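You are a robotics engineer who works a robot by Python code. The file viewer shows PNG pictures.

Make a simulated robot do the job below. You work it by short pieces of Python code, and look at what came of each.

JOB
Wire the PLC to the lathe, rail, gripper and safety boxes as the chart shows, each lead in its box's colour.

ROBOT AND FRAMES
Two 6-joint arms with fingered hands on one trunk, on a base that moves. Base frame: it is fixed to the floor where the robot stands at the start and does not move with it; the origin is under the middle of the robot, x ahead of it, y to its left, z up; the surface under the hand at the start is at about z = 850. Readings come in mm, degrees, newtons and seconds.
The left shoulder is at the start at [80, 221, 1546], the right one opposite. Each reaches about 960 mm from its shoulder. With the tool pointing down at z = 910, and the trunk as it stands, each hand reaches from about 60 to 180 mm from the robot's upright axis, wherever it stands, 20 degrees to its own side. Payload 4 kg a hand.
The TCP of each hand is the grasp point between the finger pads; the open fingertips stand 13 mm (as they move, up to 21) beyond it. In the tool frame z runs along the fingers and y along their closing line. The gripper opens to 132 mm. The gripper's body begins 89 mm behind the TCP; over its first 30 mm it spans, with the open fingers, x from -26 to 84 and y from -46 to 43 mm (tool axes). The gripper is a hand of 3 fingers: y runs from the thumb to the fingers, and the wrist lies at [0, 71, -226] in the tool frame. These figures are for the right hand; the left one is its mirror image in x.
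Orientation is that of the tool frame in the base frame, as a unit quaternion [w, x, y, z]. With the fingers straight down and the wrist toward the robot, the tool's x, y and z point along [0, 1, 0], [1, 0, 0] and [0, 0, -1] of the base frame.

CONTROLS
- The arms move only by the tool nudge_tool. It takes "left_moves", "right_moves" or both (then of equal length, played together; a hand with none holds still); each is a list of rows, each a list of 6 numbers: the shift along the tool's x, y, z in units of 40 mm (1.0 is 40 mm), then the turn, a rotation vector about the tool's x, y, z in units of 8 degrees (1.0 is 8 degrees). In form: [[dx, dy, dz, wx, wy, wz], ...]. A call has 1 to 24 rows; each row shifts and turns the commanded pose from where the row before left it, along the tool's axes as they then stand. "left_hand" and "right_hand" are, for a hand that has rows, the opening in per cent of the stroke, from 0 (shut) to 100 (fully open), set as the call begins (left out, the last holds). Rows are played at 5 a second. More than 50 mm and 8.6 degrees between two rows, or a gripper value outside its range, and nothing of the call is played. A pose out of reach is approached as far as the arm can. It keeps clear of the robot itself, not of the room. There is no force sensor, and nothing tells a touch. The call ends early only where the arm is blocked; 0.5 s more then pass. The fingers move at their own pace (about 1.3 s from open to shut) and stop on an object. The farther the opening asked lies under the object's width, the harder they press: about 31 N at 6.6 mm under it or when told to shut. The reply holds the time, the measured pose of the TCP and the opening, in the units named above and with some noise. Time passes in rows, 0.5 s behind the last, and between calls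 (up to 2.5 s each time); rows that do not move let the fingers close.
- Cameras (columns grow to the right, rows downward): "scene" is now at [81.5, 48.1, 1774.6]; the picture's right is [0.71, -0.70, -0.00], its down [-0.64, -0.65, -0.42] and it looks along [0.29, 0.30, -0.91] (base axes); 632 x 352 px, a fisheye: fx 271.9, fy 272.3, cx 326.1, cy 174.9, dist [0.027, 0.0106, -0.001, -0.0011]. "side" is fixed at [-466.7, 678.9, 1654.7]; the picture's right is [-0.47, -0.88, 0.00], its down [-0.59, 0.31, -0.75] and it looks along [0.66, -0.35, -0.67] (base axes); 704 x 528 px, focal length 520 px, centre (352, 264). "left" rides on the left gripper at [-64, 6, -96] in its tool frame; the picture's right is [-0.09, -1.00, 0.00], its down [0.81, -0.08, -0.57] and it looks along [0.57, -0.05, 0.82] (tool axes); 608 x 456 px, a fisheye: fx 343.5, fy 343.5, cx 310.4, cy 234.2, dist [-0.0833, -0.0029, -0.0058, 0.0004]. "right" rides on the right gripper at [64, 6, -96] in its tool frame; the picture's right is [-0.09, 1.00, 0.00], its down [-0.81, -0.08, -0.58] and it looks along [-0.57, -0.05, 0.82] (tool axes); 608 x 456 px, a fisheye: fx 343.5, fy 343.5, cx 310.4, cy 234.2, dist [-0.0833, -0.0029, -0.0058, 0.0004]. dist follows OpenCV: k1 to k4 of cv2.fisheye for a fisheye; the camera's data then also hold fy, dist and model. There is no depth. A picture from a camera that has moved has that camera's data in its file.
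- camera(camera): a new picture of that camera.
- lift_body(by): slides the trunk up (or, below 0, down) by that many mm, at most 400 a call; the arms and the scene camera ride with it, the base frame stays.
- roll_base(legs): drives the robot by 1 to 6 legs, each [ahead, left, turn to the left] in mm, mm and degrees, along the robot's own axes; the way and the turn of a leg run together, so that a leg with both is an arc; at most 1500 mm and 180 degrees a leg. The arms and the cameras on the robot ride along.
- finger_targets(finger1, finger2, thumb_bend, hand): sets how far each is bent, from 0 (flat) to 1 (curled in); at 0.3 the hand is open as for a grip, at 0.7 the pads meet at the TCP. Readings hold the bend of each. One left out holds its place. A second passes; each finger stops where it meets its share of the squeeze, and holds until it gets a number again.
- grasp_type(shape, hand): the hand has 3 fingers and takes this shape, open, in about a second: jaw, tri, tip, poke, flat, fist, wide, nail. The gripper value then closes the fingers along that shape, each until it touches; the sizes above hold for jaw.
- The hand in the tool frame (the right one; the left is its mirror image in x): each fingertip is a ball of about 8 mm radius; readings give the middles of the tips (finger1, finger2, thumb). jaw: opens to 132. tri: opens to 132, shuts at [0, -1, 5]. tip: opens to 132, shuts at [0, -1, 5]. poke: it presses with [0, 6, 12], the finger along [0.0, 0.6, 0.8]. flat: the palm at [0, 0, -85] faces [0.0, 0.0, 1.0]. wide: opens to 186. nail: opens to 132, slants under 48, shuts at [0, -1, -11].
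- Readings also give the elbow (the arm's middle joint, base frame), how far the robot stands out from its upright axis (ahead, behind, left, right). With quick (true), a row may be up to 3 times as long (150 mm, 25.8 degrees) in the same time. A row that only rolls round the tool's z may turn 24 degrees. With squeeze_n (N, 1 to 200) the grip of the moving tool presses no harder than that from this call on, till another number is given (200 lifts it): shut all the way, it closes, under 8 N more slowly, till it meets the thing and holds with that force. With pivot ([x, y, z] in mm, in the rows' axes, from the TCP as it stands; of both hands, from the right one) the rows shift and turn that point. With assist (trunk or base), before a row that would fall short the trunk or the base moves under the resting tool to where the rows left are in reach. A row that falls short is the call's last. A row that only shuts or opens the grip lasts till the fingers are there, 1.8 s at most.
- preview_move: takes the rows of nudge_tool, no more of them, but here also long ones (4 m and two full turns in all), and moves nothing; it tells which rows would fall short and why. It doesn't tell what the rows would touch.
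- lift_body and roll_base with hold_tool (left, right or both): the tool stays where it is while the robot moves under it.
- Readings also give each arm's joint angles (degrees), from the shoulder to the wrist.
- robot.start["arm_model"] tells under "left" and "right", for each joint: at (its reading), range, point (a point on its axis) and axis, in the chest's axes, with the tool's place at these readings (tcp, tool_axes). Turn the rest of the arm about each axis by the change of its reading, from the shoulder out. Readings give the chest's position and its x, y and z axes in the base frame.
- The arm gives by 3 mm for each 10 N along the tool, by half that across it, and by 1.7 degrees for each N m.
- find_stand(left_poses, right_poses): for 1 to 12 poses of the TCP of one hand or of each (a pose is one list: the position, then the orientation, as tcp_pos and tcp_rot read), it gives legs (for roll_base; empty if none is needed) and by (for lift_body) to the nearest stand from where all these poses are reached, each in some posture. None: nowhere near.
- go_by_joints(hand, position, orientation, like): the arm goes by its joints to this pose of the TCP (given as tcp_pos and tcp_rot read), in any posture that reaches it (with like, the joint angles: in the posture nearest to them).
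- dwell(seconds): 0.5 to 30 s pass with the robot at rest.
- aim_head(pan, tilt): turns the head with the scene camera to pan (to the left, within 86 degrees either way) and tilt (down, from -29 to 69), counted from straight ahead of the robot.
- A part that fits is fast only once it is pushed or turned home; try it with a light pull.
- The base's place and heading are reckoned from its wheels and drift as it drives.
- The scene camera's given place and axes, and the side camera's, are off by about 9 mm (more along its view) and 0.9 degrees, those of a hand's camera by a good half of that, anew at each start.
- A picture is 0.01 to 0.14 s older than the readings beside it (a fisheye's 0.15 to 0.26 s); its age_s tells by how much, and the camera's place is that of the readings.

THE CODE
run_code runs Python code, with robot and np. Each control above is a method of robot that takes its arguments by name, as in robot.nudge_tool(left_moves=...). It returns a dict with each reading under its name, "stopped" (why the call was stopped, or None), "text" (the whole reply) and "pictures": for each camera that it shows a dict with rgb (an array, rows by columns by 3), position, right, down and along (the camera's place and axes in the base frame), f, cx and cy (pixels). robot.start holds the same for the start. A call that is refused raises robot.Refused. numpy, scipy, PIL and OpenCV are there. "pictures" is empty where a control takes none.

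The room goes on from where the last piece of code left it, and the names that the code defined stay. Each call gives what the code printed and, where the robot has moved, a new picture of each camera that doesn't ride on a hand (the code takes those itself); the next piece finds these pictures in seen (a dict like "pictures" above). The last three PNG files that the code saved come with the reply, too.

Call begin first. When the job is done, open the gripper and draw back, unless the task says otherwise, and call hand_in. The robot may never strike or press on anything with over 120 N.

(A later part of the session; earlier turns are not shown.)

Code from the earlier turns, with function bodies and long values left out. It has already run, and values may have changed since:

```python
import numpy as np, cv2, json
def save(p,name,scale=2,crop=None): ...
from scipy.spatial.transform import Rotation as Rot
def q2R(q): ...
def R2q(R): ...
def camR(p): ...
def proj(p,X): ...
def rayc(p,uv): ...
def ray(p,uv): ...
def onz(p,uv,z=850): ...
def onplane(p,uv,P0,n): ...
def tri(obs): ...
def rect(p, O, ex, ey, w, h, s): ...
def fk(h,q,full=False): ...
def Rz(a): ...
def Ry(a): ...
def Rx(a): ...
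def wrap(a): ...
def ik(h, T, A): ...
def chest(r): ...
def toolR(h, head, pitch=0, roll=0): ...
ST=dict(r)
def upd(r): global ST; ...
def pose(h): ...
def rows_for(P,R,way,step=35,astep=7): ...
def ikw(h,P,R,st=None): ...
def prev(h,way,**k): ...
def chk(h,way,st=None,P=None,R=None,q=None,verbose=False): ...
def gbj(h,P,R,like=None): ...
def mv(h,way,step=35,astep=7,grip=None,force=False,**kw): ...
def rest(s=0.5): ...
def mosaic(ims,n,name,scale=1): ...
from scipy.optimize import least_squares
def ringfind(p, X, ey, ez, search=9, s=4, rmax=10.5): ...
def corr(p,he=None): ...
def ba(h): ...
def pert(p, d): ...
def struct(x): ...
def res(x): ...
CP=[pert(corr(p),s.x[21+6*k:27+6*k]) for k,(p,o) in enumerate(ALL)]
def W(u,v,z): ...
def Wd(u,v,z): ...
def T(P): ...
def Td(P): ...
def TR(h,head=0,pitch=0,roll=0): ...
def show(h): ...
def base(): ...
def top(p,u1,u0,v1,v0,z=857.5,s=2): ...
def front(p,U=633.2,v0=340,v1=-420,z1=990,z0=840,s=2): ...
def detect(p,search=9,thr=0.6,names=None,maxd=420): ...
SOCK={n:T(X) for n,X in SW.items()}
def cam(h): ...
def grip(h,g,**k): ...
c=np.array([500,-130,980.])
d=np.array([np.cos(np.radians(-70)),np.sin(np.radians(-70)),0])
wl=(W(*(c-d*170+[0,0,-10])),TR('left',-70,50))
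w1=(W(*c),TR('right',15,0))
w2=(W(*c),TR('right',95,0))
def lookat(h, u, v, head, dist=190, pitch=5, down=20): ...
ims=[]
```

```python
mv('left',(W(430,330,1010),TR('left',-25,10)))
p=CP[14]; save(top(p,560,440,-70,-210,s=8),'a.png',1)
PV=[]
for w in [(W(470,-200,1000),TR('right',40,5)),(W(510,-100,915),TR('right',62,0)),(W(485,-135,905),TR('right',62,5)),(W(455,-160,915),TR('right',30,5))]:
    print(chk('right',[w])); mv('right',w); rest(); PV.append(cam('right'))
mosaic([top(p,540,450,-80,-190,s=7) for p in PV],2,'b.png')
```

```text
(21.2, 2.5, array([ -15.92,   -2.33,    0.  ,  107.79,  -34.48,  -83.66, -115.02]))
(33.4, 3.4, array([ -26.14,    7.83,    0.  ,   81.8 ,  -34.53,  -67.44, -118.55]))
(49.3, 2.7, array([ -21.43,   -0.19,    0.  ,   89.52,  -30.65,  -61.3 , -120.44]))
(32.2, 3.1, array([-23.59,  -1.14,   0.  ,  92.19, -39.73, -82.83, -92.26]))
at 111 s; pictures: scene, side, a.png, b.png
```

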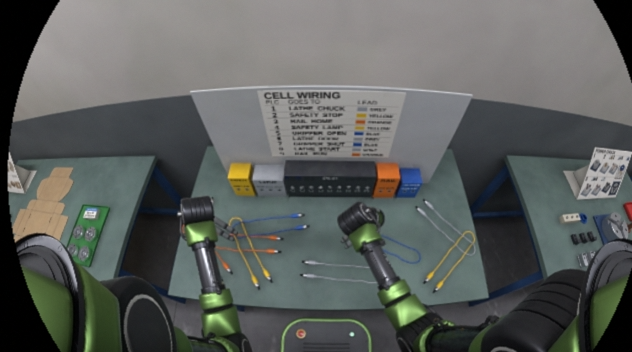

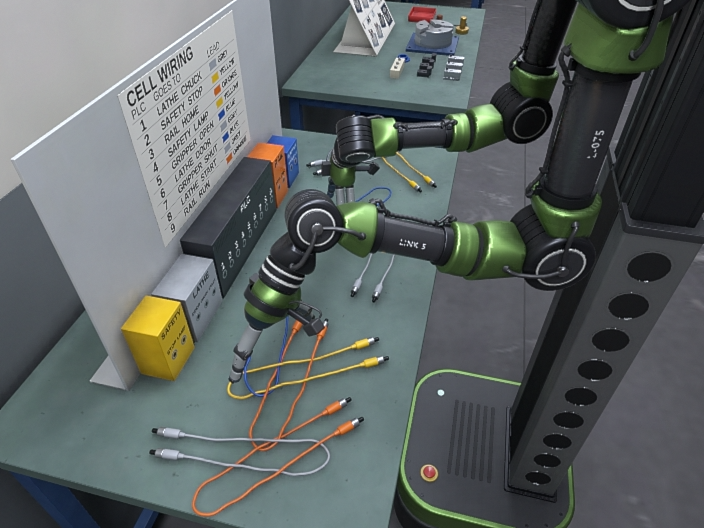

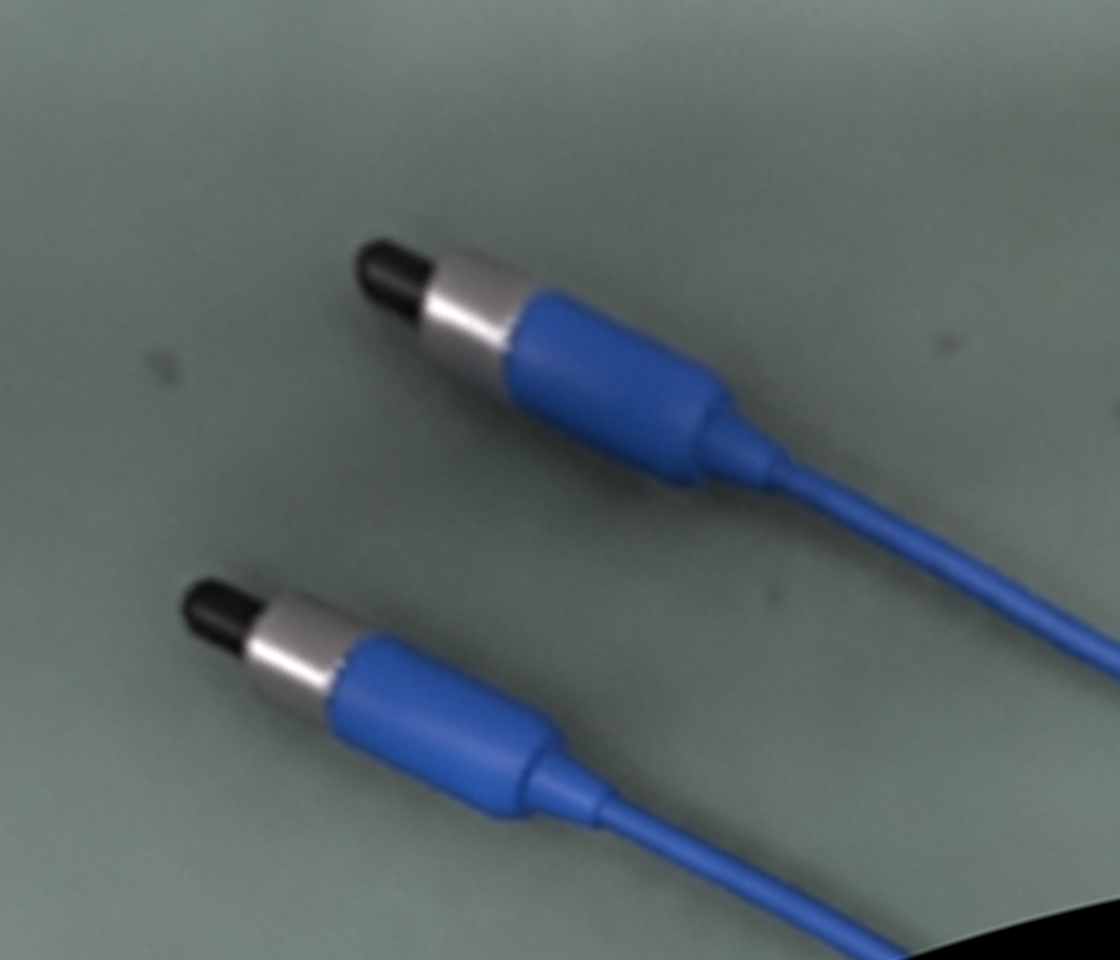

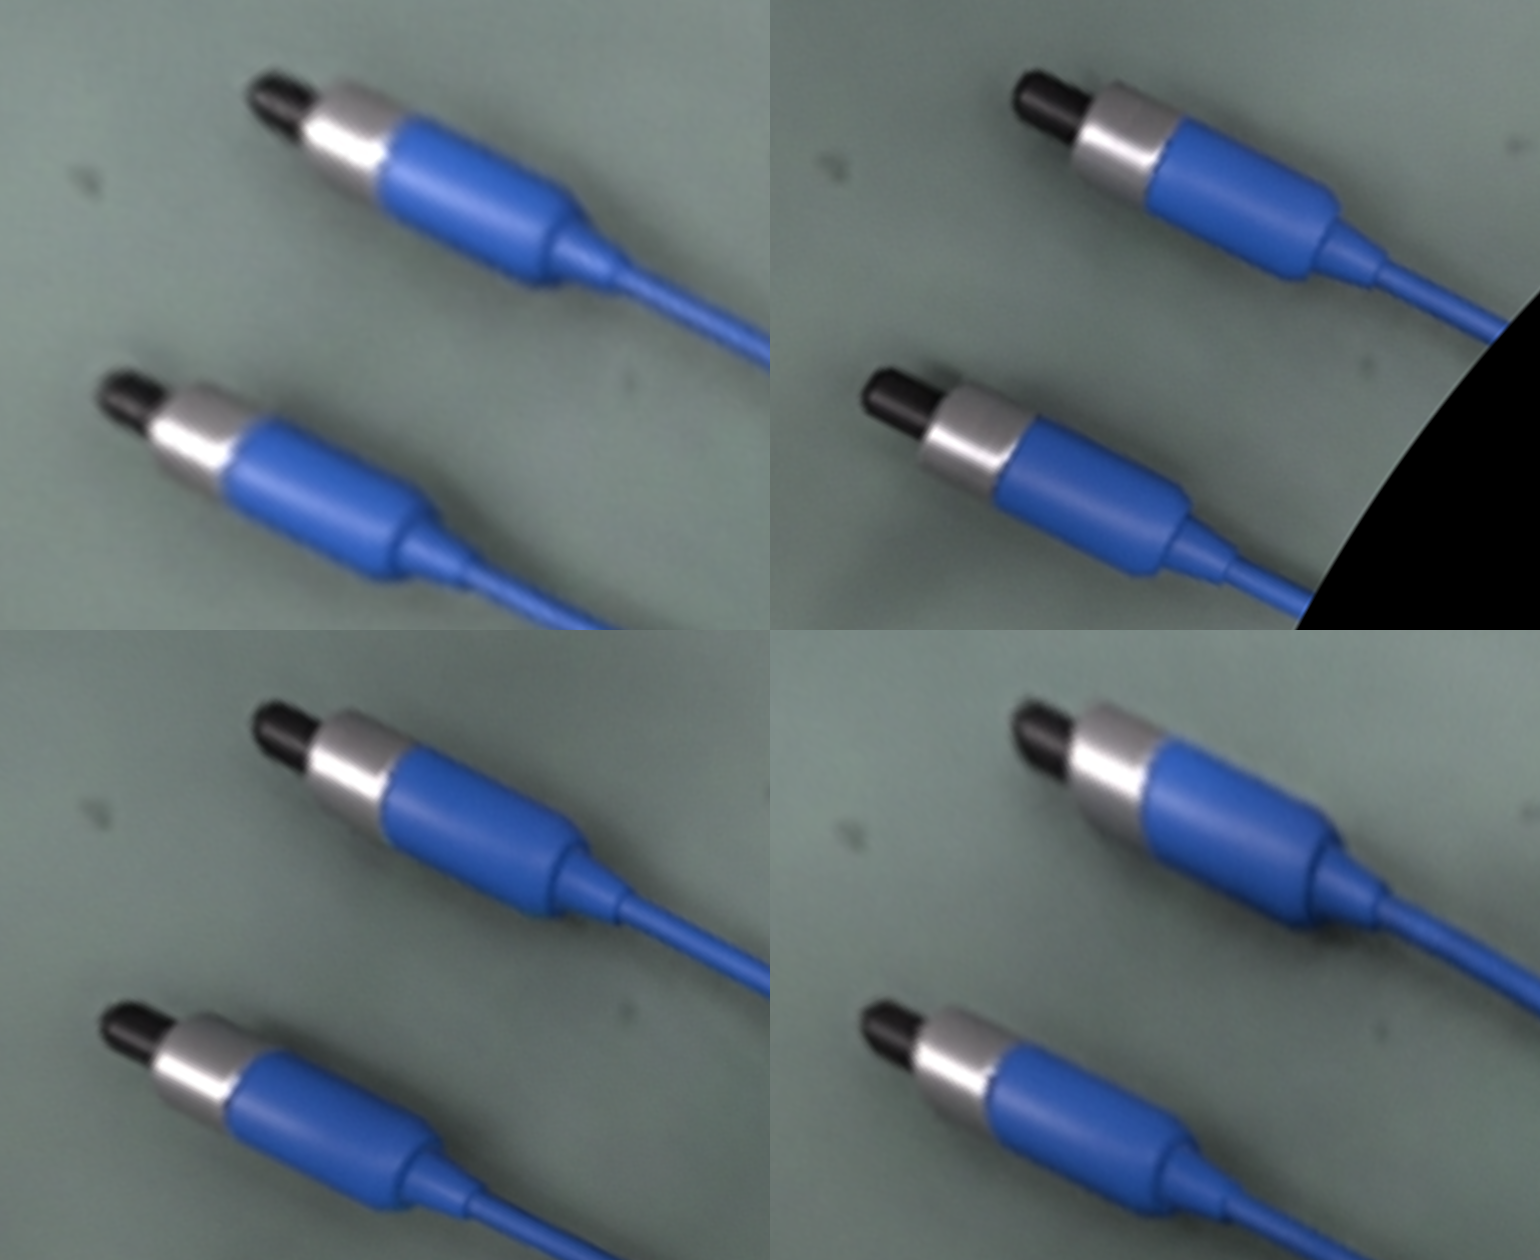

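```python
from scipy.ndimage import map_coordinates, gaussian_filter1d
from scipy.spatial import ConvexHull
PM=dict(nose=12.,rn=4.,ch=2.,rt=2.6,rr=6.8,lr=12.,rb=7.,lb=38.)
def frame(a,C,O):
    w=C-O; e1=w-a*(w@a); d=np.linalg.norm(e1); e1=e1/d; return e1,np.cross(a,e1),d,w@a
def mpoints(O,a,C,M=None):
    # model contour: 3d points, 3d tangents, kind
    M=M or PM; e1,e2,d,sc=frame(a,C,O); P=[];Tn=[];K=[]
    def side(ss,r,k):
        for s in ss:
            for sg in(1,-1):
                P.append(O+a*s+r*(e1*r/d+sg*e2*np.sqrt(1-(r/d)**2))); Tn.append(a); K.append(k)
    def arc(s,r,angs,k):
        for t in np.radians(angs):
            P.append(O+a*s+r*(e1*np.cos(t)+e2*np.sin(t))); Tn.append(-e1*np.sin(t)+e2*np.cos(t)); K.append(k)
    side(np.linspace(-M['lb']+4,-M['lr']-2,10),M['rb'],'body')
    side(np.linspace(-M['lr']+2,-2,3),M['rr'],'ring')
    cot=-sc/d  # >0: seen from behind
    s0=max(1.5,cot*np.sqrt(M['rr']**2-M['rn']**2)+1.5); s1=M['nose']-M['ch']-0.5
    if s0<s1: side(np.linspace(s0,s1,4),M['rn'],'nose')
    arc(-M['lr'],M['rb'],np.linspace(-60,60,9),'joint')
    if cot>0: arc(0,M['rr'],np.linspace(-25,25,4),'front')
    ct=-(sc-M['nose'])/d
    if M['nose']+abs(ct)*M['rt']>M['nose']-M['ch']+abs(ct)*M['rn']: arc(M['nose'],M['rt'],np.linspace(-45,45,5)+(0 if ct>0 else 180),'tip')
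    else: arc(M['nose']-M['ch'],M['rn'],np.linspace(-45,45,5)+(0 if ct>0 else 180),'tip')
    return np.array(P),np.array(Tn),K
def labim(p):
    if 'lab' not in p:
        x=np.asarray(p['rgb']).astype(np.float32); g=x.mean(2)
        p['lab']=np.stack([45*np.log(g+25),(x[...,0]-x[...,1])/(g+40)*110,(x[...,2]-x[...,1])/(g+40)*110],-1)
    return p['lab']
def edges(p,O,a,rng,M=None):
    P,Tn,K=mpoints(O,a,p['position'],M); uv=proj(p,P); t=proj(p,P+0.1*Tn)-uv; t/=np.linalg.norm(t,axis=1,keepdims=True)
    n=np.stack([-t[:,1],t[:,0]],1); ds=np.arange(-rng-2,rng+2.01,0.25); im=labim(p); pr=0
    for k in(-1,0,1):
        q=uv[:,None]+n[:,None]*ds[None,:,None]+k*t[:,None]
        pr=pr+np.stack([map_coordinates(im[...,c],[q[...,1],q[...,0]],order=1,mode='nearest') for c in range(3)],-1)/3
    g=np.linalg.norm(gaussian_filter1d(pr,2.5,axis=1,order=1),axis=2)*4
    gw=g*np.exp(-0.5*(ds/rng)**2)*(abs(ds)<=rng); i=gw.argmax(1); ar=np.arange(len(i))
    for _ in range(3): i=np.clip(i+(g[ar,i+1]>g[ar,i])-1*((g[ar,i-1]>g[ar,i])&~(g[ar,i+1]>g[ar,i])),1,len(ds)-2)
    den=g[ar,i-1]-2*g[ar,i]+g[ar,i+1]; off=ds[i]+0.25*np.clip(0.5*(g[ar,i-1]-g[ar,i+1])/np.minimum(den,-1e-6),-1,1)
    w=np.clip((g[ar,i]-2)/6,0,1)*np.array([0.4 if k=='ring' else 1 for k in K])*(uv[:,0]>4)*(uv[:,0]<604)*(uv[:,1]>4)*(uv[:,1]<452)
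    return uv+n*off[:,None],n,w,K
def axis(hd,el): return Wd(np.cos(np.radians(hd))*np.cos(np.radians(el)),np.sin(np.radians(hd))*np.cos(np.radians(el)),np.sin(np.radians(el)))
def fitplug(ps,x0,sig=(50,50,0.01,50,0.01),rngs=(7,5,3,2,2),skip=()):
    # x = u,v,z (ring's front), heading, elevation  in the table frame
    x0=np.array(x0,float); x=x0.copy(); sig=np.array(sig,float)
    for rng in rngs:
        E=[edges(p,W(*x[:3]),axis(*x[3:]),rng) for p in ps]
        def res(y):
            r=[]
            for p,(q,n,w,K) in zip(ps,E):
                P,_,K2=mpoints(W(*y[:3]),axis(*y[3:]),p['position'])
                if K2!=K: r+=[0]*len(K); continue
                r+=list(((proj(p,P)-q)*n).sum(1)*w*np.array([k not in skip for k in K])/0.5)
            return np.r_[r,(y-x0)/sig]
        s=least_squares(res,x,loss='cauchy',f_scale=max(1,rng/2),x_scale=np.minimum(sig,1)); x=s.x
    return x,float(np.sqrt(np.mean(s.fun[:-5]**2))*0.5),E
def overlay(p,x,s=7,w=50,l=90,extra=None):
    O=W(*x[:3]); a=axis(*x[3:]); e1,e2,d,sc=frame(a,p['position'],O)
    v=(O-a*12-p['position']); v/=np.linalg.norm(v); ey=-(a-v*(a@v)); ey/=np.linalg.norm(ey); ex=np.cross(ey,v)
    O0=O-a*12-ex*w/2-ey*l/2; im=rect(p,O0,ex,ey,w,l,s).copy()
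    P,_,K=mpoints(O,a,p['position'])
    for Q,c in [(P,(255,0,0))]+([(extra,(0,255,0))] if extra is not None else []):
        D=Q-p['position']; X=p['position']+D*(((O0-p['position'])@v)/(D@v))[:,None]
        for y in X-O0: cv2.circle(im,(int(round(y@ex*s)),int(round(y@ey*s))),1,c,-1)
    return im
ims=[]
for x0 in[(479,-104,857,65,0),(521,-126,857,65,0)]:
    for p in PV:
        x,e,E=fitplug([p],x0); print(x,e); ims.append(overlay(p,x,s=6))
        P,_,K=mpoints(W(*x[:3]),axis(*x[3:]),p['position']); q,n,w,K=E[0]; c=proj(p,W(*x[:3])[None]-12*axis(*x[3:]))[0]
        sg=np.sign(((q-c)*n).sum(1)); rr=((q-proj(p,P))*n).sum(1)*sg; K=np.array(K)
        print('   ',{k:round(float(np.median(rr[K==k])),2) for k in set(K)})
    print('all',fitplug(PV,x0,sig=(50,50,5,50,5))[:2])
mosaic(ims,4,'a.png')
```

```text
[ 479.   -273.77  857.     65.     -0.  ] 0.0
Traceback (most recent call last):
  File "code21", line 74, in <module>
    sg=np.sign(((q-c)*n).sum(1)); rr=((q-proj(p,P))*n).sum(1)*sg; K=np.array(K)
                                       ~^~~~~~~~~~
ValueError: operands could not be broadcast together with shapes (52,2) (48,2)
at 111 s; pictures: none, as the robot has not moved
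```

```python
def mpoints(O,a,C,M=None,mask=False):
    M=M or PM; e1,e2,d,sc=frame(a,C,O); P=[];Tn=[];K=[];V=[]
    def side(ss,r,k,v=1):
        for s in ss:
            for sg in(1,-1):
                P.append(O+a*s+r*(e1*r/d+sg*e2*np.sqrt(1-(r/d)**2))); Tn.append(a); K.append(k); V.append(v)
    def arc(s,r,angs,k,v=1):
        for t in np.radians(angs):
            P.append(O+a*s+r*(e1*np.cos(t)+e2*np.sin(t))); Tn.append(-e1*np.sin(t)+e2*np.cos(t)); K.append(k); V.append(v)
    side(np.linspace(-M['lb']+4,-M['lr']-2,10),M['rb'],'body')
    side(np.linspace(-M['lr']+2,-2,3),M['rr'],'ring')
    cot=-sc/d
    s0=max(1.5,cot*np.sqrt(M['rr']**2-M['rn']**2)+1.5); s1=M['nose']-M['ch']-0.5
    side(np.linspace(min(s0,s1),s1,4),M['rn'],'nose',s0<s1)
    arc(-M['lr'],M['rb'],np.linspace(-60,60,9),'joint')
    arc(0,M['rr'],np.linspace(-25,25,4),'front')
    ct=-(sc-M['nose'])/d; vis=cot*(M['rr']-M['rn'])<M['nose']-M['ch']-2
    if M['nose']+abs(ct)*M['rt']>M['nose']-M['ch']+abs(ct)*M['rn']: arc(M['nose'],M['rt'],np.linspace(-45,45,5)*np.sign(ct)+(0 if ct>0 else 180),'tip',vis)
    else: arc(M['nose']-M['ch'],M['rn'],np.linspace(-45,45,5)*np.sign(ct)+(0 if ct>0 else 180),'tip',vis)
    return (np.array(P),np.array(Tn),K,np.array(V,float)) if mask else (np.array(P),np.array(Tn),K)
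_edges=edges
def edges(p,O,a,rng,M=None):
    q,n,w,K=_edges(p,O,a,rng,M); return q,n,w*mpoints(O,a,p['position'],M,True)[3],K
def resid(p,x,E):
    P,_,K=mpoints(W(*x[:3]),axis(*x[3:]),p['position']); q,n,w,K=E; c=proj(p,W(*x[:3])[None]-18*axis(*x[3:]))[0]
    sg=np.sign(((q-c)*n).sum(1)); rr=((q-proj(p,P))*n).sum(1)*sg; K=np.array(K)
    return {str(k):round(float(np.mean(rr[K==k])),2) for k in sorted(set(K))}
ims=[]
for x0 in[(479,-104,857,65,0),(521,-126,857,65,0)]:
    for p in PV:
        x,e,E=fitplug([p],x0); print(x,round(e,2),resid(p,x,E[0])); ims.append(overlay(p,x,s=6))
    print('all',fitplug(PV,x0,sig=(50,50,5,50,5))[:2])
mosaic(ims,4,'a.png')
```

```text
[ 478.92 -106.18  857.     63.36   -0.  ] 0.34 {'body': 0.29, 'front': 0.21, 'joint': 0.07, 'nose': -0.37, 'ring': -1.01, 'tip': -0.35}
[ 479.69 -104.87  857.     62.89   -0.  ] 0.58 {'body': 0.58, 'front': -0.01, 'joint': 0.15, 'nose': -0.64, 'ring': -1.04, 'tip': -0.81}
[ 478.97 -106.79  857.     62.84   -0.  ] 0.57 {'body': 0.65, 'front': -0.13, 'joint': 0.19, 'nose': -0.54, 'ring': 0.26, 'tip': -0.48}
[ 478.97 -105.16  857.     62.88   -0.  ] 0.47 {'body': 0.38, 'front': -0.06, 'joint': 0.25, 'nose': -0.68, 'ring': -0.41, 'tip': -0.52}
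all (array([ 479.61, -104.6 ,  854.81,   63.24,   -2.63]), 0.8272089320432677)
[ 521.31 -127.62  857.     63.69   -0.  ] 0.3 {'body': 0.24, 'front': 0.16, 'joint': -0.01, 'nose': -0.45, 'ring': -0.41, 'tip': -0.12}
[ 522.14 -126.25  857.     62.85   -0.  ] 0.56 {'body': 0.51, 'front': -0.22, 'joint': 0.21, 'nose': -0.7, 'ring': 0.69, 'tip': -0.75}
[ 521.66 -128.25  857.     62.88   -0.  ] 0.53 {'body': 0.56, 'front': -0.11, 'joint': 0.21, 'nose': -0.69, 'ring': -0.06, 'tip': -0.39}
[ 521.24 -126.65  857.     62.65   -0.  ] 0.4 {'body': 0.23, 'front': -0.02, 'joint': 0.17, 'nose': -0.66, 'ring': -0.34, 'tip': -0.37}
all (array([ 522.86, -126.05,  854.44,   62.89,   -1.38]), 0.7917428248538775)
at 111 s; pictures: a.png
```

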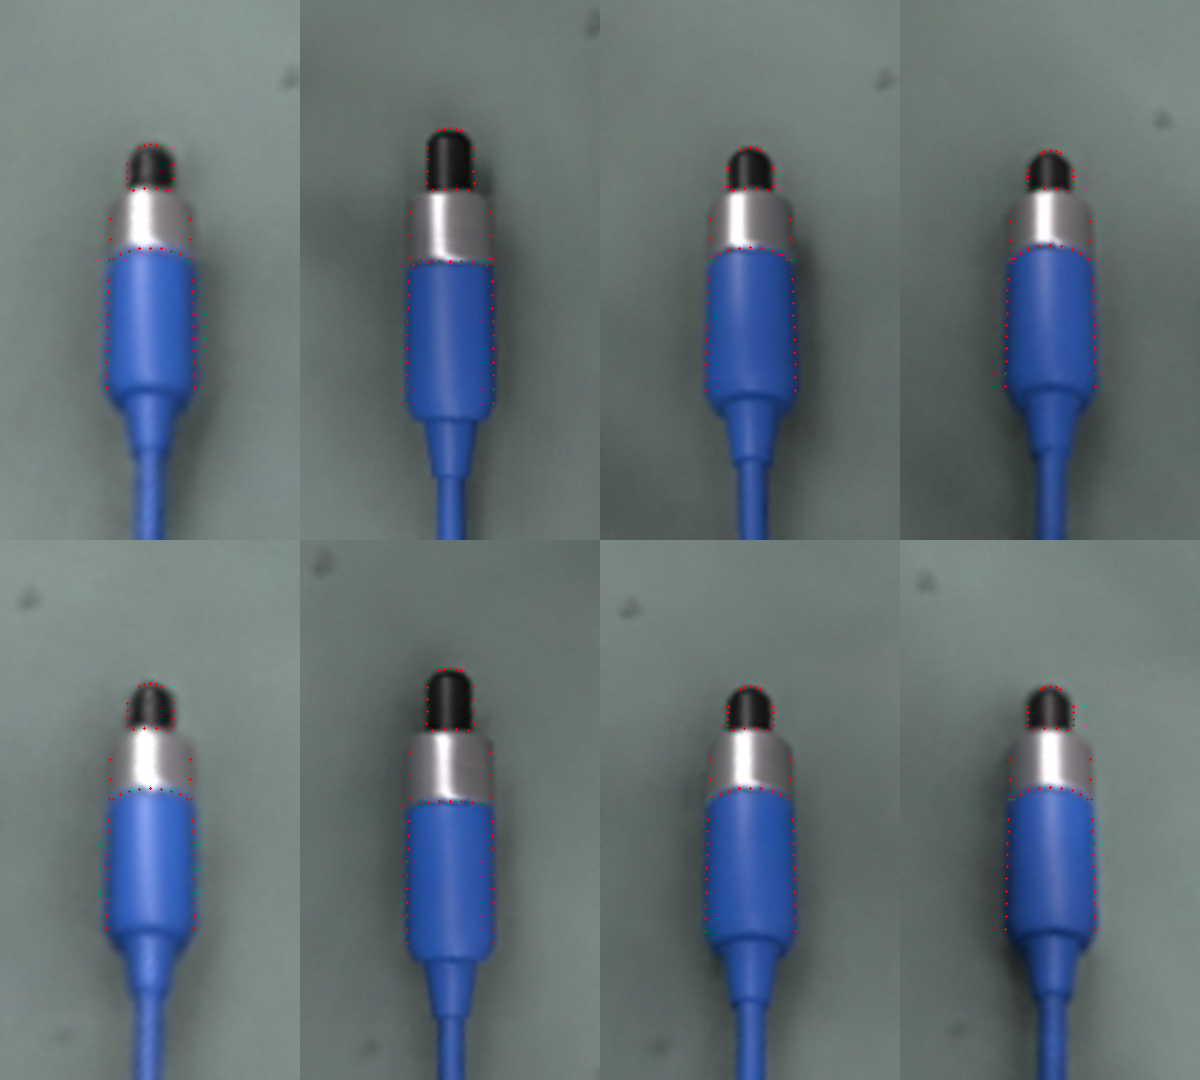

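```python
PM.update(rb=7.2,rn=3.75,nose=11.75,rr=7.0,rt=2.4)
ZP=857.2; PITCH=5; BACK=23.5
def gpose(h,x,dz=0,back=None,pitch=None,roll=0):
    pitch=PITCH if pitch is None else pitch
    a=axis(x[3],x[4]); R=TR(h,x[3],pitch+x[4],roll)
    return (W(*x[:3])-a*(back or BACK)+R[:,1]*0.5-(R[:,2]*7.0)+np.array([0,0,dz]),R)
def intool(p,x):
    O=p['R'].T@(W(*x[:3])-p['P']); a=p['R'].T@axis(*x[3:]); return O,a
def xfrom(P,R,O,a):
    t=T(P+R@O); d=Td(R@a); return np.array([*t,np.degrees(np.arctan2(d[1],d[0])),np.degrees(np.arcsin(d[2]))])
def flip(p): return p['rgb'][::-1,::-1]
def approach(h,x,g=22,**k):
    x=np.array(x,float); ims=[]
    for dz in(30,7):
        mv(h,gpose(h,x,dz,**k),grip=g if dz==30 else None,step=20); rest(); p=cam(h)
        x,e,E=fitplug([p],x,rngs=(8,5,3,2,2) if dz==30 else (4,3,2,2)); print('dz',dz,x,round(e,2),'tool',*intool(p,x)); ims.append(overlay(p,x))
    return x,p,ims
h='right'; x=np.array([479,-105.7,ZP,63,0])
mv(h,gpose(h,x,45),grip=22)
x,p,ims=approach(h,x); show(h); print(ST['right_fingertips'])
mosaic(ims,2,'a.png'); save(flip(p),'b.png',2)
```

```text
dz 30 [ 479.05 -106.09  857.2    63.23   -0.  ] 0.26 tool [-22.08   0.25  39.46] [-1.    0.    0.09]
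dz 7 [ 477.69 -106.1   857.2    63.11   -0.  ] 0.27 tool [-21.37  -1.75  14.99] [-1.   -0.01  0.09]
right UVZ [ 466.18 -125.6   870.3 ] head 63.6 z [ 0.03  0.08 -1.  ] grip 28.0 q [-23.5, -2.0, 0.0, 85.9, -32.1, -57.4, -116.9]
[[12.9, 21.5, 6.3], [-12.2, 21.9, 5.7], [0.1, -23.7, 3.5]]
at 115 s; pictures: scene, side, a.png, b.png
```

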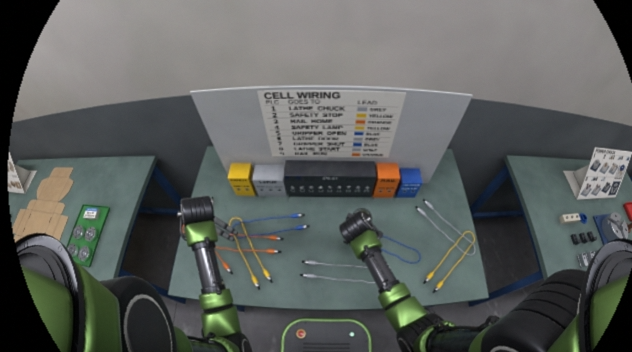

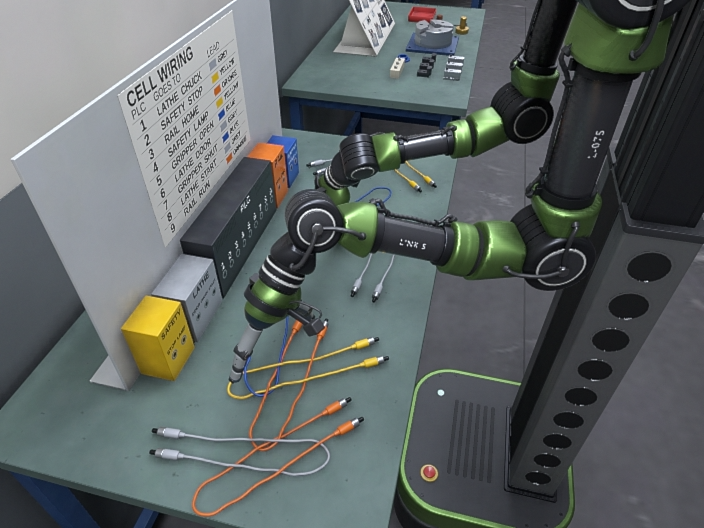

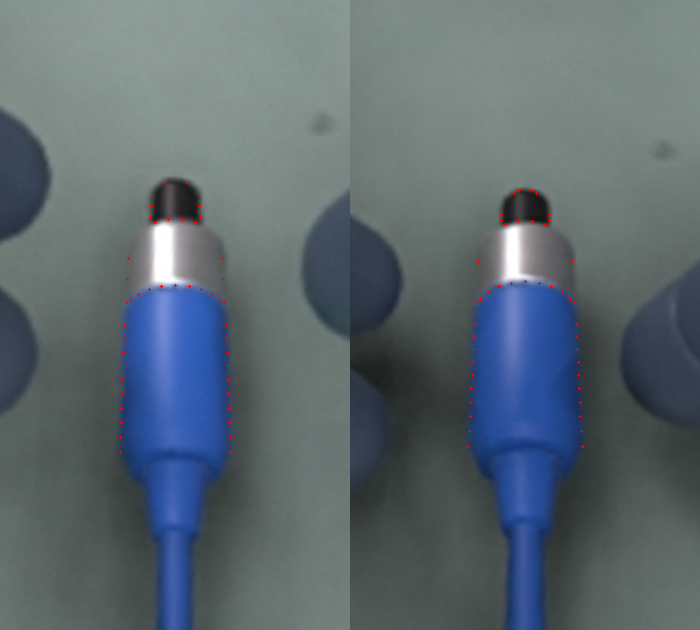

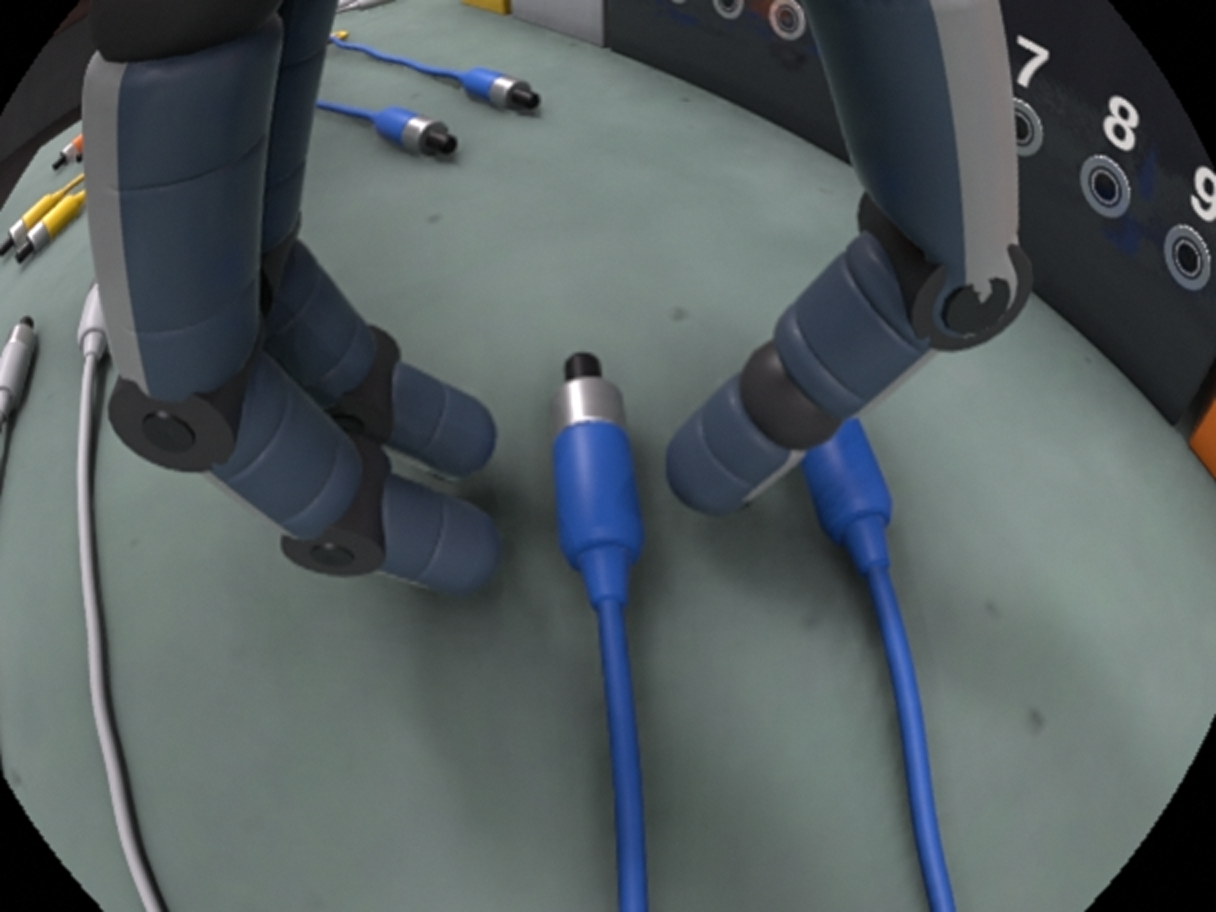

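```python
mv(h,gpose(h,x,0),step=10); rest(); p=cam(h); x,e,E=fitplug([p],x,rngs=(4,3,2,2)); print(x,e,*intool(p,x)); show(h); ims=[overlay(p,x)]
grip(h,0,squeeze_n=31); rest(); p1=cam(h); x1,e,E=fitplug([p1],x,rngs=(4,3,2,2)); print(x1,e,*intool(p1,x1)); show(h); print(ST['right_fingertips']); ims.append(overlay(p1,x1))
O,a=intool(p1,x1); P,R=pose(h)
mv(h,(P+[0,0,40],R),step=8); rest(); p2=cam(h); x2,e,E=fitplug([p2],xfrom(p2['P'],p2['R'],O,a),sig=(50,50,1,50,2),rngs=(5,3,2,2)); print(x2,e,*intool(p2,x2)); show(h); print(ST['right_fingertips']); ims.append(overlay(p2,x2))
mosaic(ims,3,'a.png'); mosaic([flip(p1)[100:380,150:450],flip(p2)[100:380,150:450]],2,'b.png',2.5)
```

```text
[ 478.98 -104.37  857.2    63.16    0.  ] 0.30152582971020436 [-26.17   0.06  10.36] [-1.    0.01  0.09]
right UVZ [ 466.68 -128.39  865.2 ] head 62.8 z [ 0.04  0.08 -1.  ] grip 29.5 q [-23.4, -1.9, 0.0, 84.9, -33.1, -56.6, -115.4]
[ 479.13 -104.11  857.2    59.81    0.  ] 0.8490762482511875 [-26.24  -0.06  10.12] [-0.99 -0.05  0.09]
right UVZ [ 466.69 -128.11  865.  ] head 62.8 z [ 0.04  0.08 -1.  ] grip 11.9 q [-23.5, -1.9, 0.0, 84.9, -33.2, -56.6, -115.2]
[[12.2, 12.1, 4.6], [-11.9, 11.0, 3.7], [0.1, -11.0, 2.1]]
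[ 480.71 -106.85  895.5    59.18   -0.24] 0.7460386838169143 [-23.52  -1.85  11.24] [-0.99 -0.06  0.1 ]
right UVZ [ 467.84 -127.74  904.5 ] head 62.8 z [ 0.05  0.08 -1.  ] grip 11.7 q [-23.3, -3.1, 0.0, 92.8, -31.1, -62.1, -119.4]
[[11.6, 11.2, 4.8], [-11.9, 11.0, 3.7], [-0.5, -11.3, 1.7]]
at 120 s; pictures: scene, side, a.png, b.png
```

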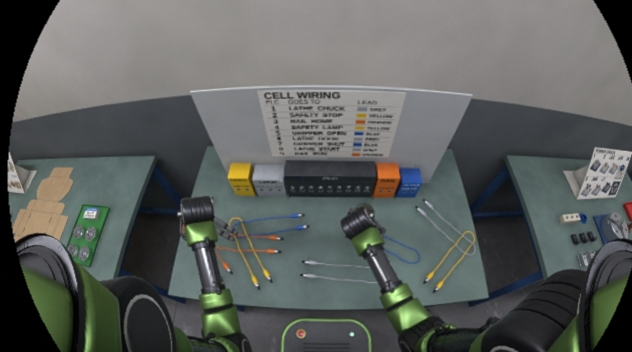

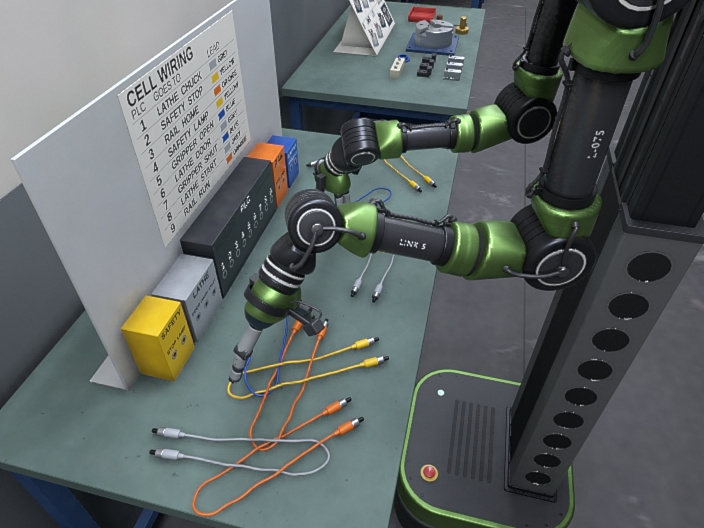

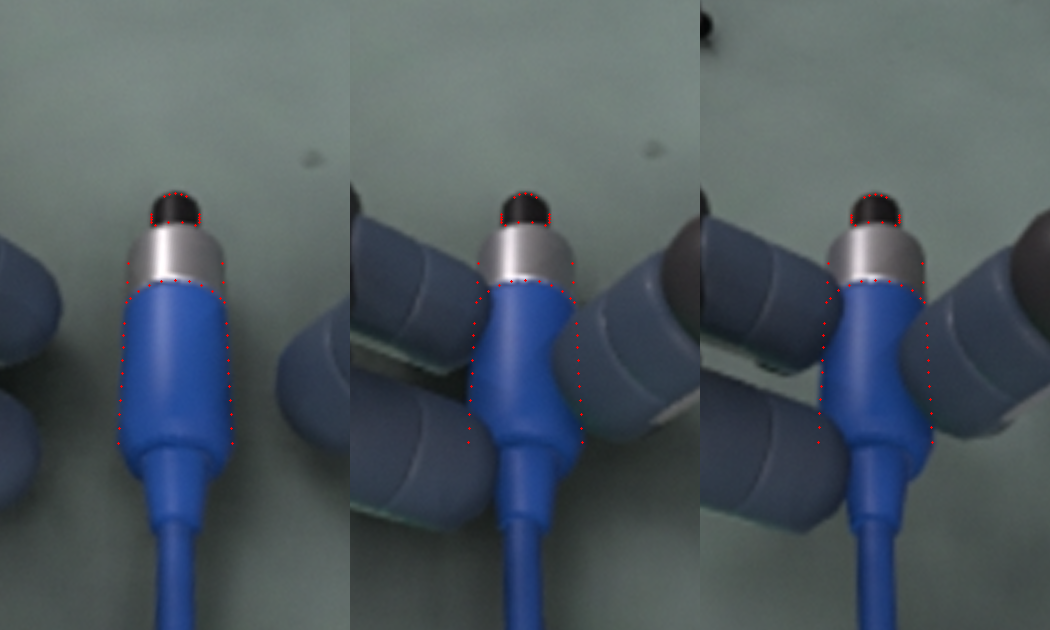

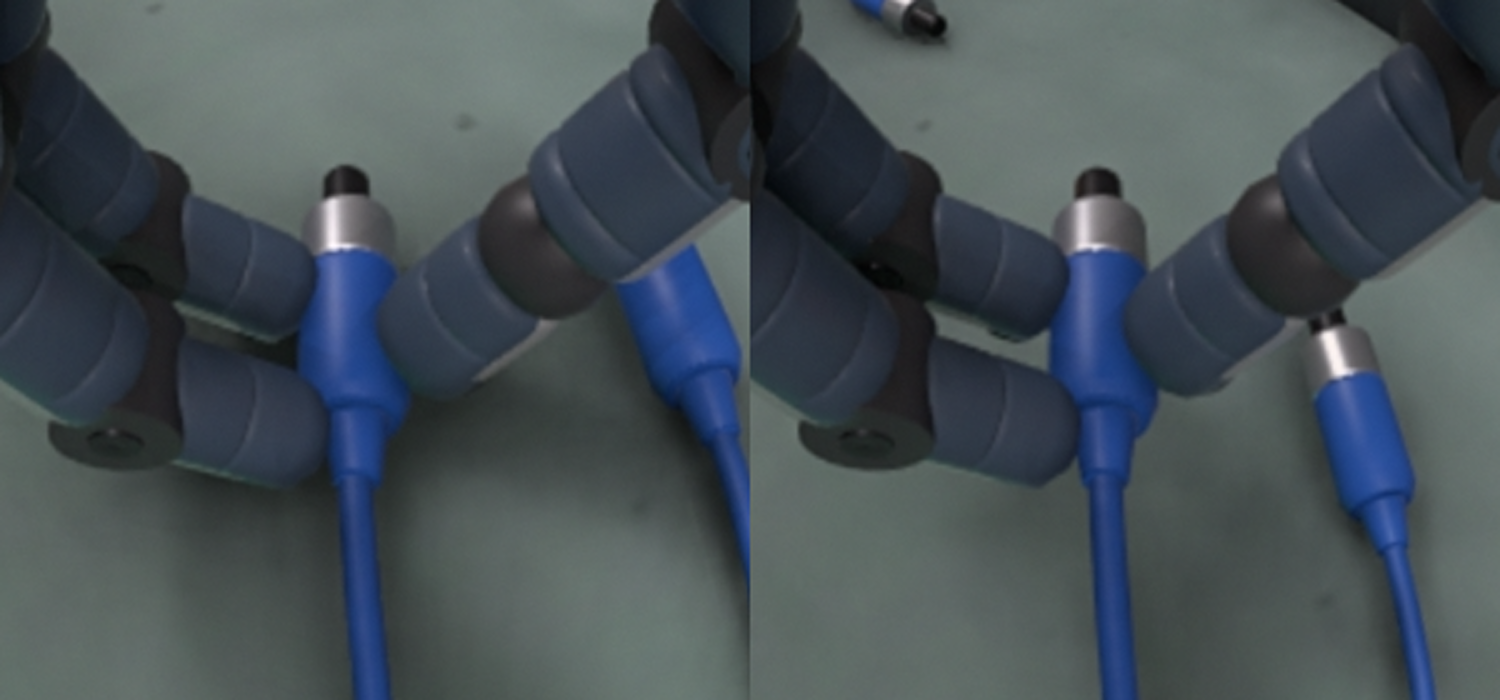

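```python
def held(h,O,a,rngs=(4,3,2,2),sz=1,se=2,skip=('body',)):
    p=cam(h); x,e,E=fitplug([p],xfrom(p['P'],p['R'],O,a),sig=(50,50,sz,50,se),rngs=rngs,skip=skip); return p,x,e
rest(4); p3=cam(h)
def shift(pa,pb,x):
    uv=proj(pa,W(*x[:3])[None])[0].round().astype(int); f=lambda p:cv2.cvtColor(np.asarray(p['rgb']).astype(np.uint8),cv2.COLOR_RGB2GRAY).astype(np.float32)
    A=f(pa)[uv[1]-40:uv[1]+22,uv[0]-10:uv[0]+11]; B=f(pb)[uv[1]-52:uv[1]+34,uv[0]-22:uv[0]+23]
    m=cv2.matchTemplate(B,A,cv2.TM_CCOEFF_NORMED); j,i=np.unravel_index(m.argmax(),m.shape); j=min(max(j,1),23); i=min(max(i,1),23)
    return np.array([i-12+0.5*(m[j,i-1]-m[j,i+1])/(m[j,i-1]-2*m[j,i]+m[j,i+1]),j-12+0.5*(m[j-1,i]-m[j+1,i])/(m[j-1,i]-2*m[j,i]+m[j+1,i]),m.max()])
print('p1->p2',shift(p1,p2,x1),'p2->p3',shift(p2,p3,x2),ST['right_grip_width'])
O,a=intool(p2,x2)
def plugpose(h,O,a,Xt,roll=0,hd=0,el=0):
    # tool pose that puts the held plug's ring front at Xt (table frame), its axis at hd/el
    R0=TR(h,hd,PITCH); at=axis(hd,el); b=R0@a; c=np.cross(b,at); s=np.linalg.norm(c)
    R=Rot.from_rotvec(c/max(s,1e-9)*np.arcsin(s)).as_matrix()@R0
    R=Rot.from_rotvec(at*np.radians(roll)).as_matrix()@R
    return (W(*Xt)-R@O,R)
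w=plugpose(h,O,a,SOCK['5']-[60,0,0]); print(chk(h,[w]))
wl=(W(530,150,935),TR('left',-65,35)); print(chk('left',[(W(500,200,980),TR('left',-65,35)),wl]))
for ro in(-15,0,15):
    for n in('5','OPEN'): print(n,ro,chk(h,[w,plugpose(h,O,a,SOCK[n],ro)])[:2],ikw(h,*plugpose(h,O,a,SOCK[n],ro))[:1])
```

```text
p1->p2 [-0.46 -0.23  0.98] p2->p3 [-18.98   4.6    0.3 ] 0.0
(19.9, 3.9, array([-31.86,  28.83,   0.  ,  50.12, -37.32, -95.14, -57.56]))
(3.6, 3.8, array([   8.61,   -3.75,    0.  ,   91.75,   21.76,  -40.14, -161.06]))
5 -15 (-99, 999) []
OPEN -15 (19.9, 3.9) [(np.float64(32.56889524882428), array([ -5.92,  26.31,   0.  ,  49.69, -56.46, -80.4 , -74.  ]))]
5 0 (-99, 999) []
OPEN 0 (19.9, 3.9) [(np.float64(38.03065429163419), array([  0.43,  23.92,   0.  ,  58.01, -40.95, -76.97, -84.04]))]
5 15 (19.9, 3.9) [(np.float64(25.758284656985193), array([-23.25,  34.14,   0.  ,  42.87, -25.9 , -81.72, -62.39]))]
OPEN 15 (19.9, 3.9) [(np.float64(40.64598792830151), array([  7.29,  24.27,   0.  ,  59.19, -24.72, -74.35, -92.96]))]
at 125 s; pictures: scene, side
```

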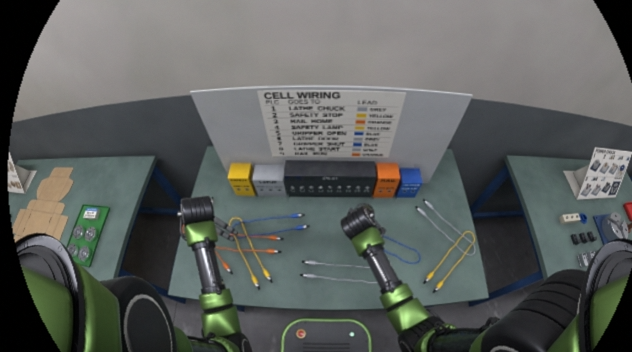

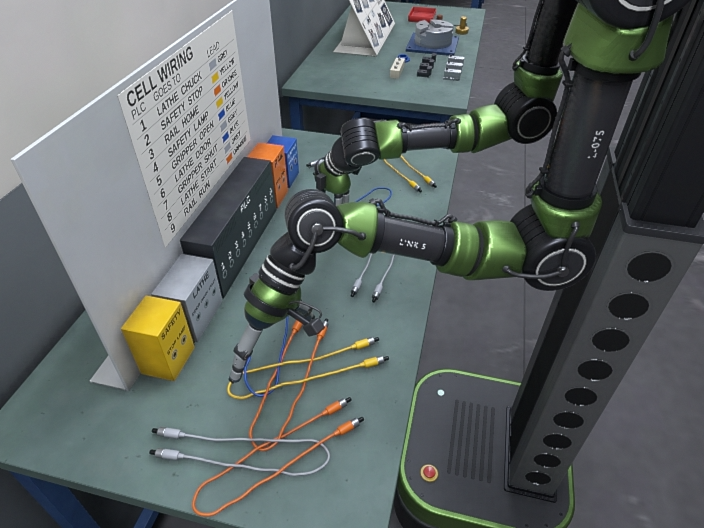

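```python
grip(h,40); P,R=pose(h); mv(h,(P+[0,0,30],R)); rest(); p=cam(h); save(flip(p),'a.png',2); save(top(p,580,400,-20,-260,s=4),'b.png',1)
```

```text
at 129 s; pictures: scene, side, a.png, b.png
```

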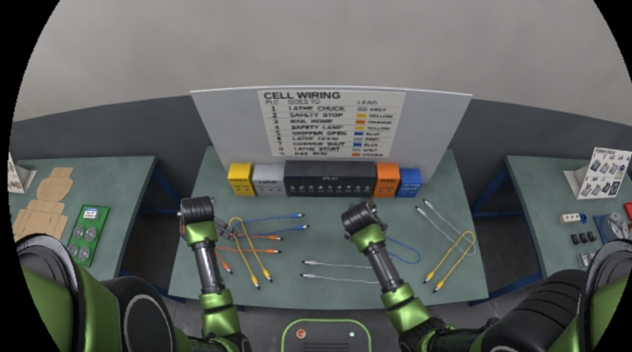

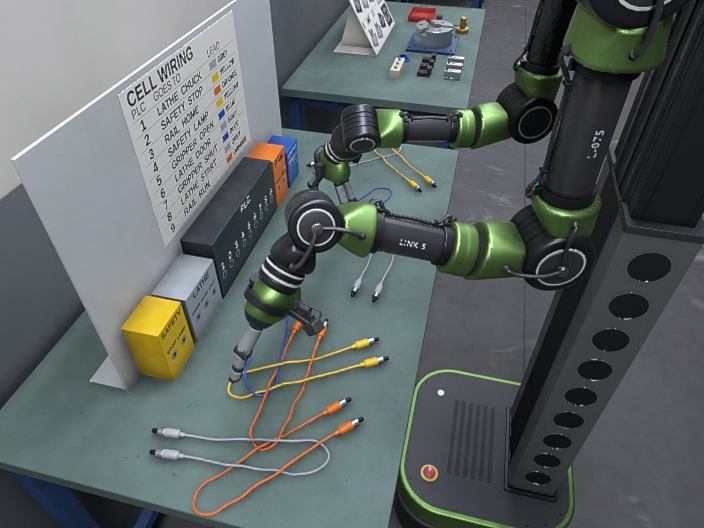

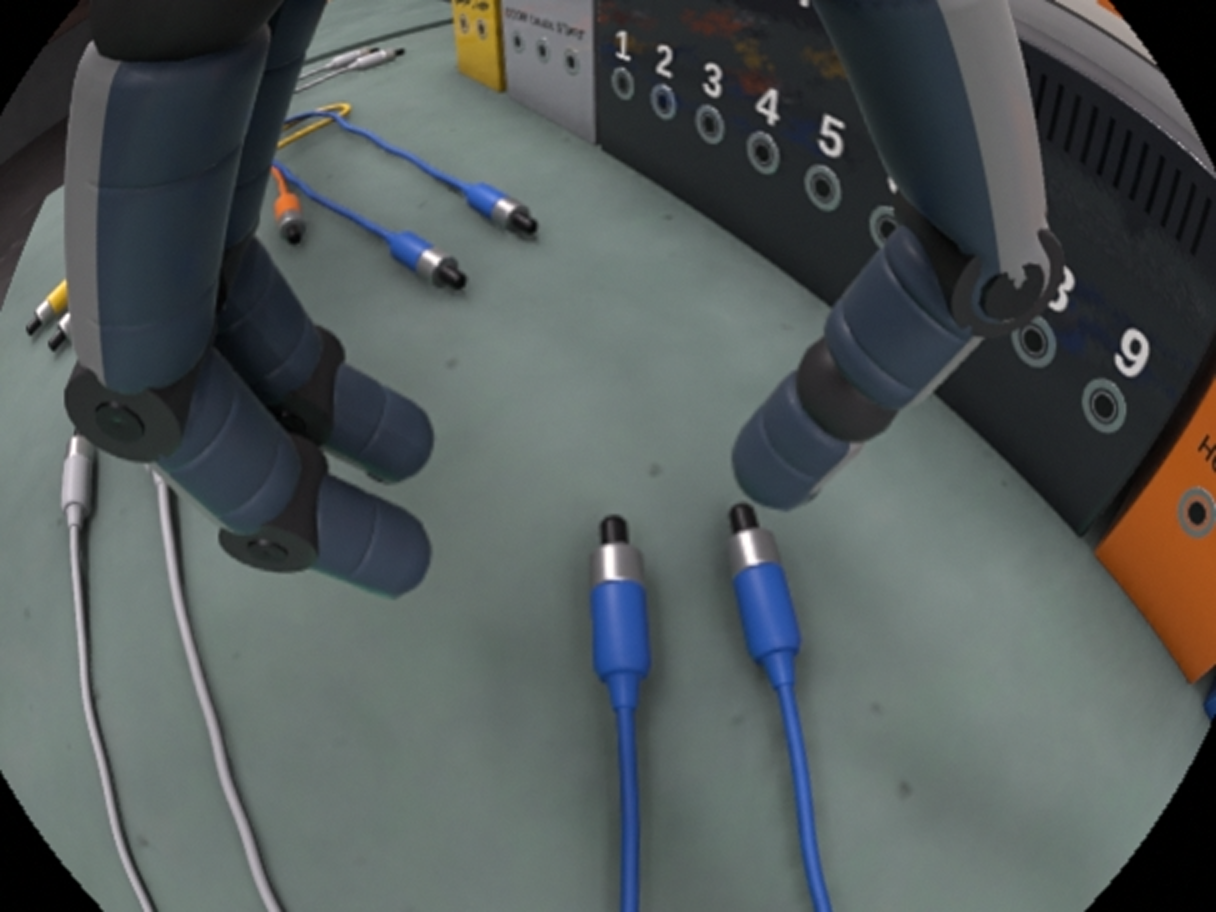

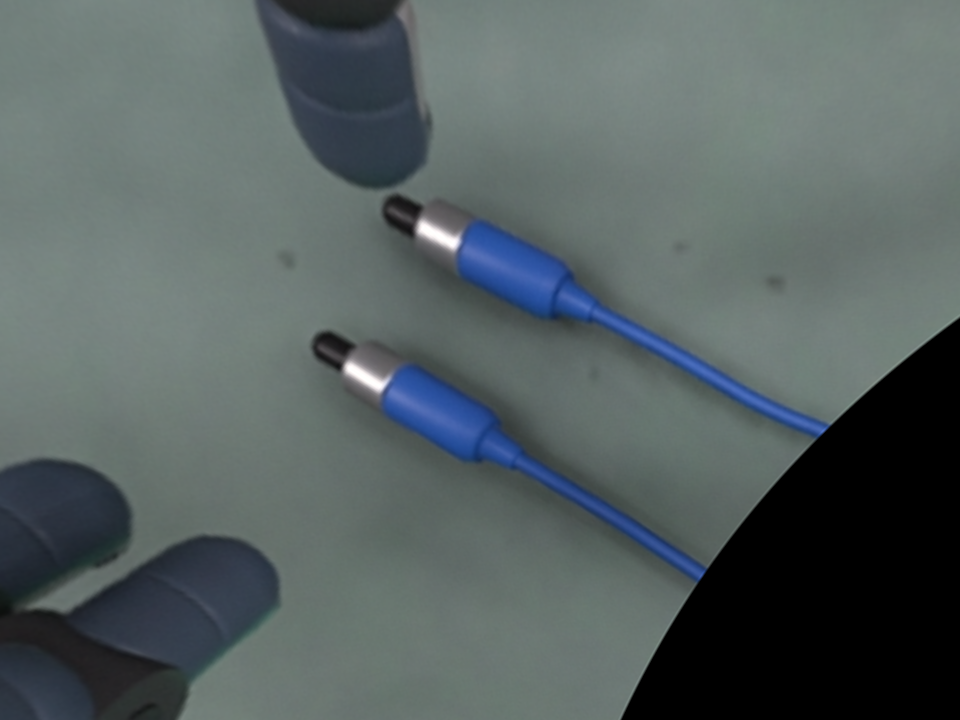

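```python
x,e,E=fitplug([p],(490,-108,ZP,60,0)); print(x,e)
PITCH=3; BACK=23
mv(h,gpose(h,x,14),grip=20); rest()
def nudge(h,dw=(0,0,0),rw=(0,0,0),n=1,pivot=None,**k):
    # shift dw (table frame, mm) and turn rw (table frame, deg), as a relative command
    P,R=pose(h); row=[float(v) for v in np.r_[R.T@Wd(*dw)/40/n,R.T@Wd(*rw)/8/n]]
    if pivot is not None: k['pivot']=[float(v) for v in pivot]
    return upd(robot.nudge_tool(**{h+'_moves':[row]*n},**k))
p=cam(h); x,e,E=fitplug([p],x); print(x,e); last=(T(p['position']),x.copy())
for d in [(0,1,0),(0,1,0),(0,-1,0),(0,-1,0),(0,-.5,0),(0,-.5,0),(1,0,0),(1,0,0),(-1,0,0),(-1,0,0),(0,0,0),(0,3,0),(0,-2,0),(0,0,0)]:
    nudge(h,d); rest(); p=cam(h); x,e,E=fitplug([p],x,rngs=(4,3,2,2))
    dr=T(p['position'])-last[0]; print(d,'read',dr,'true',(dr-(x-last[1])[:3])[:2],'plug',x[[0,1,3]]); last=(T(p['position']),x.copy())
```

```text
[ 488.58 -109.93  857.2    59.46   -0.  ] 0.2305235696344623
[ 486.54 -110.73  857.2    59.45   -0.  ] 0.38093598903939613
(0, 1, 0) read [-0.12  0.43 -0.4 ] true [0.23 0.32] plug [ 486.19 -110.61   59.52]
(0, 1, 0) read [1.7  1.26 0.1 ] true [-0.08  1.7 ] plug [ 487.96 -111.06   59.4 ]
(0, -1, 0) read [0.79 1.65 0.9 ] true [-0.49 -1.57] plug [ 489.25 -107.84   59.38]
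(0, -1, 0) read [-0.17 -0.56  0.4 ] true [-0.18 -0.69] plug [ 489.26 -107.71   59.41]
(0, -0.5, 0) read [-0.4  -2.37 -1.2 ] true [ 0.96 -0.8 ] plug [ 487.9  -109.28   59.48]
(0, -0.5, 0) read [-0.1  -0.63  0.4 ] true [-0.06 -0.55] plug [ 487.85 -109.37   59.41]
(1, 0, 0) read [ 0.89 -0.55 -0.9 ] true [1.04 0.71] plug [ 487.7  -110.62   59.47]
(1, 0, 0) read [ 0.03 -0.78  0.9 ] true [ 0.18 -0.33] plug [ 487.56 -111.08   59.17]
(-1, 0, 0) read [-0.64  1.44 -1.1 ] true [-0.38  0.86] plug [ 487.3  -110.5    59.38]
(-1, 0, 0) read [ 0.  0. -0.] true [ 0.06 -0.07] plug [ 487.24 -110.42   59.41]
(0, 0, 0) read [0. 0. 0.] true [-0.01  0.02] plug [ 487.25 -110.44   59.38]
(0, 3, 0) read [ 0.02  3.27 -0.  ] true [-0.56  2.22] plug [ 487.83 -109.39   59.48]
(0, -2, 0) read [ 0.75 -2.03  1.1 ] true [-0.38 -1.9 ] plug [ 488.96 -109.52   59.35]
(0, 0, 0) read [-0.07  0.07  0.  ] true [-0.06  0.04] plug [ 488.95 -109.49   59.35]
at 145 s; pictures: scene, side
```

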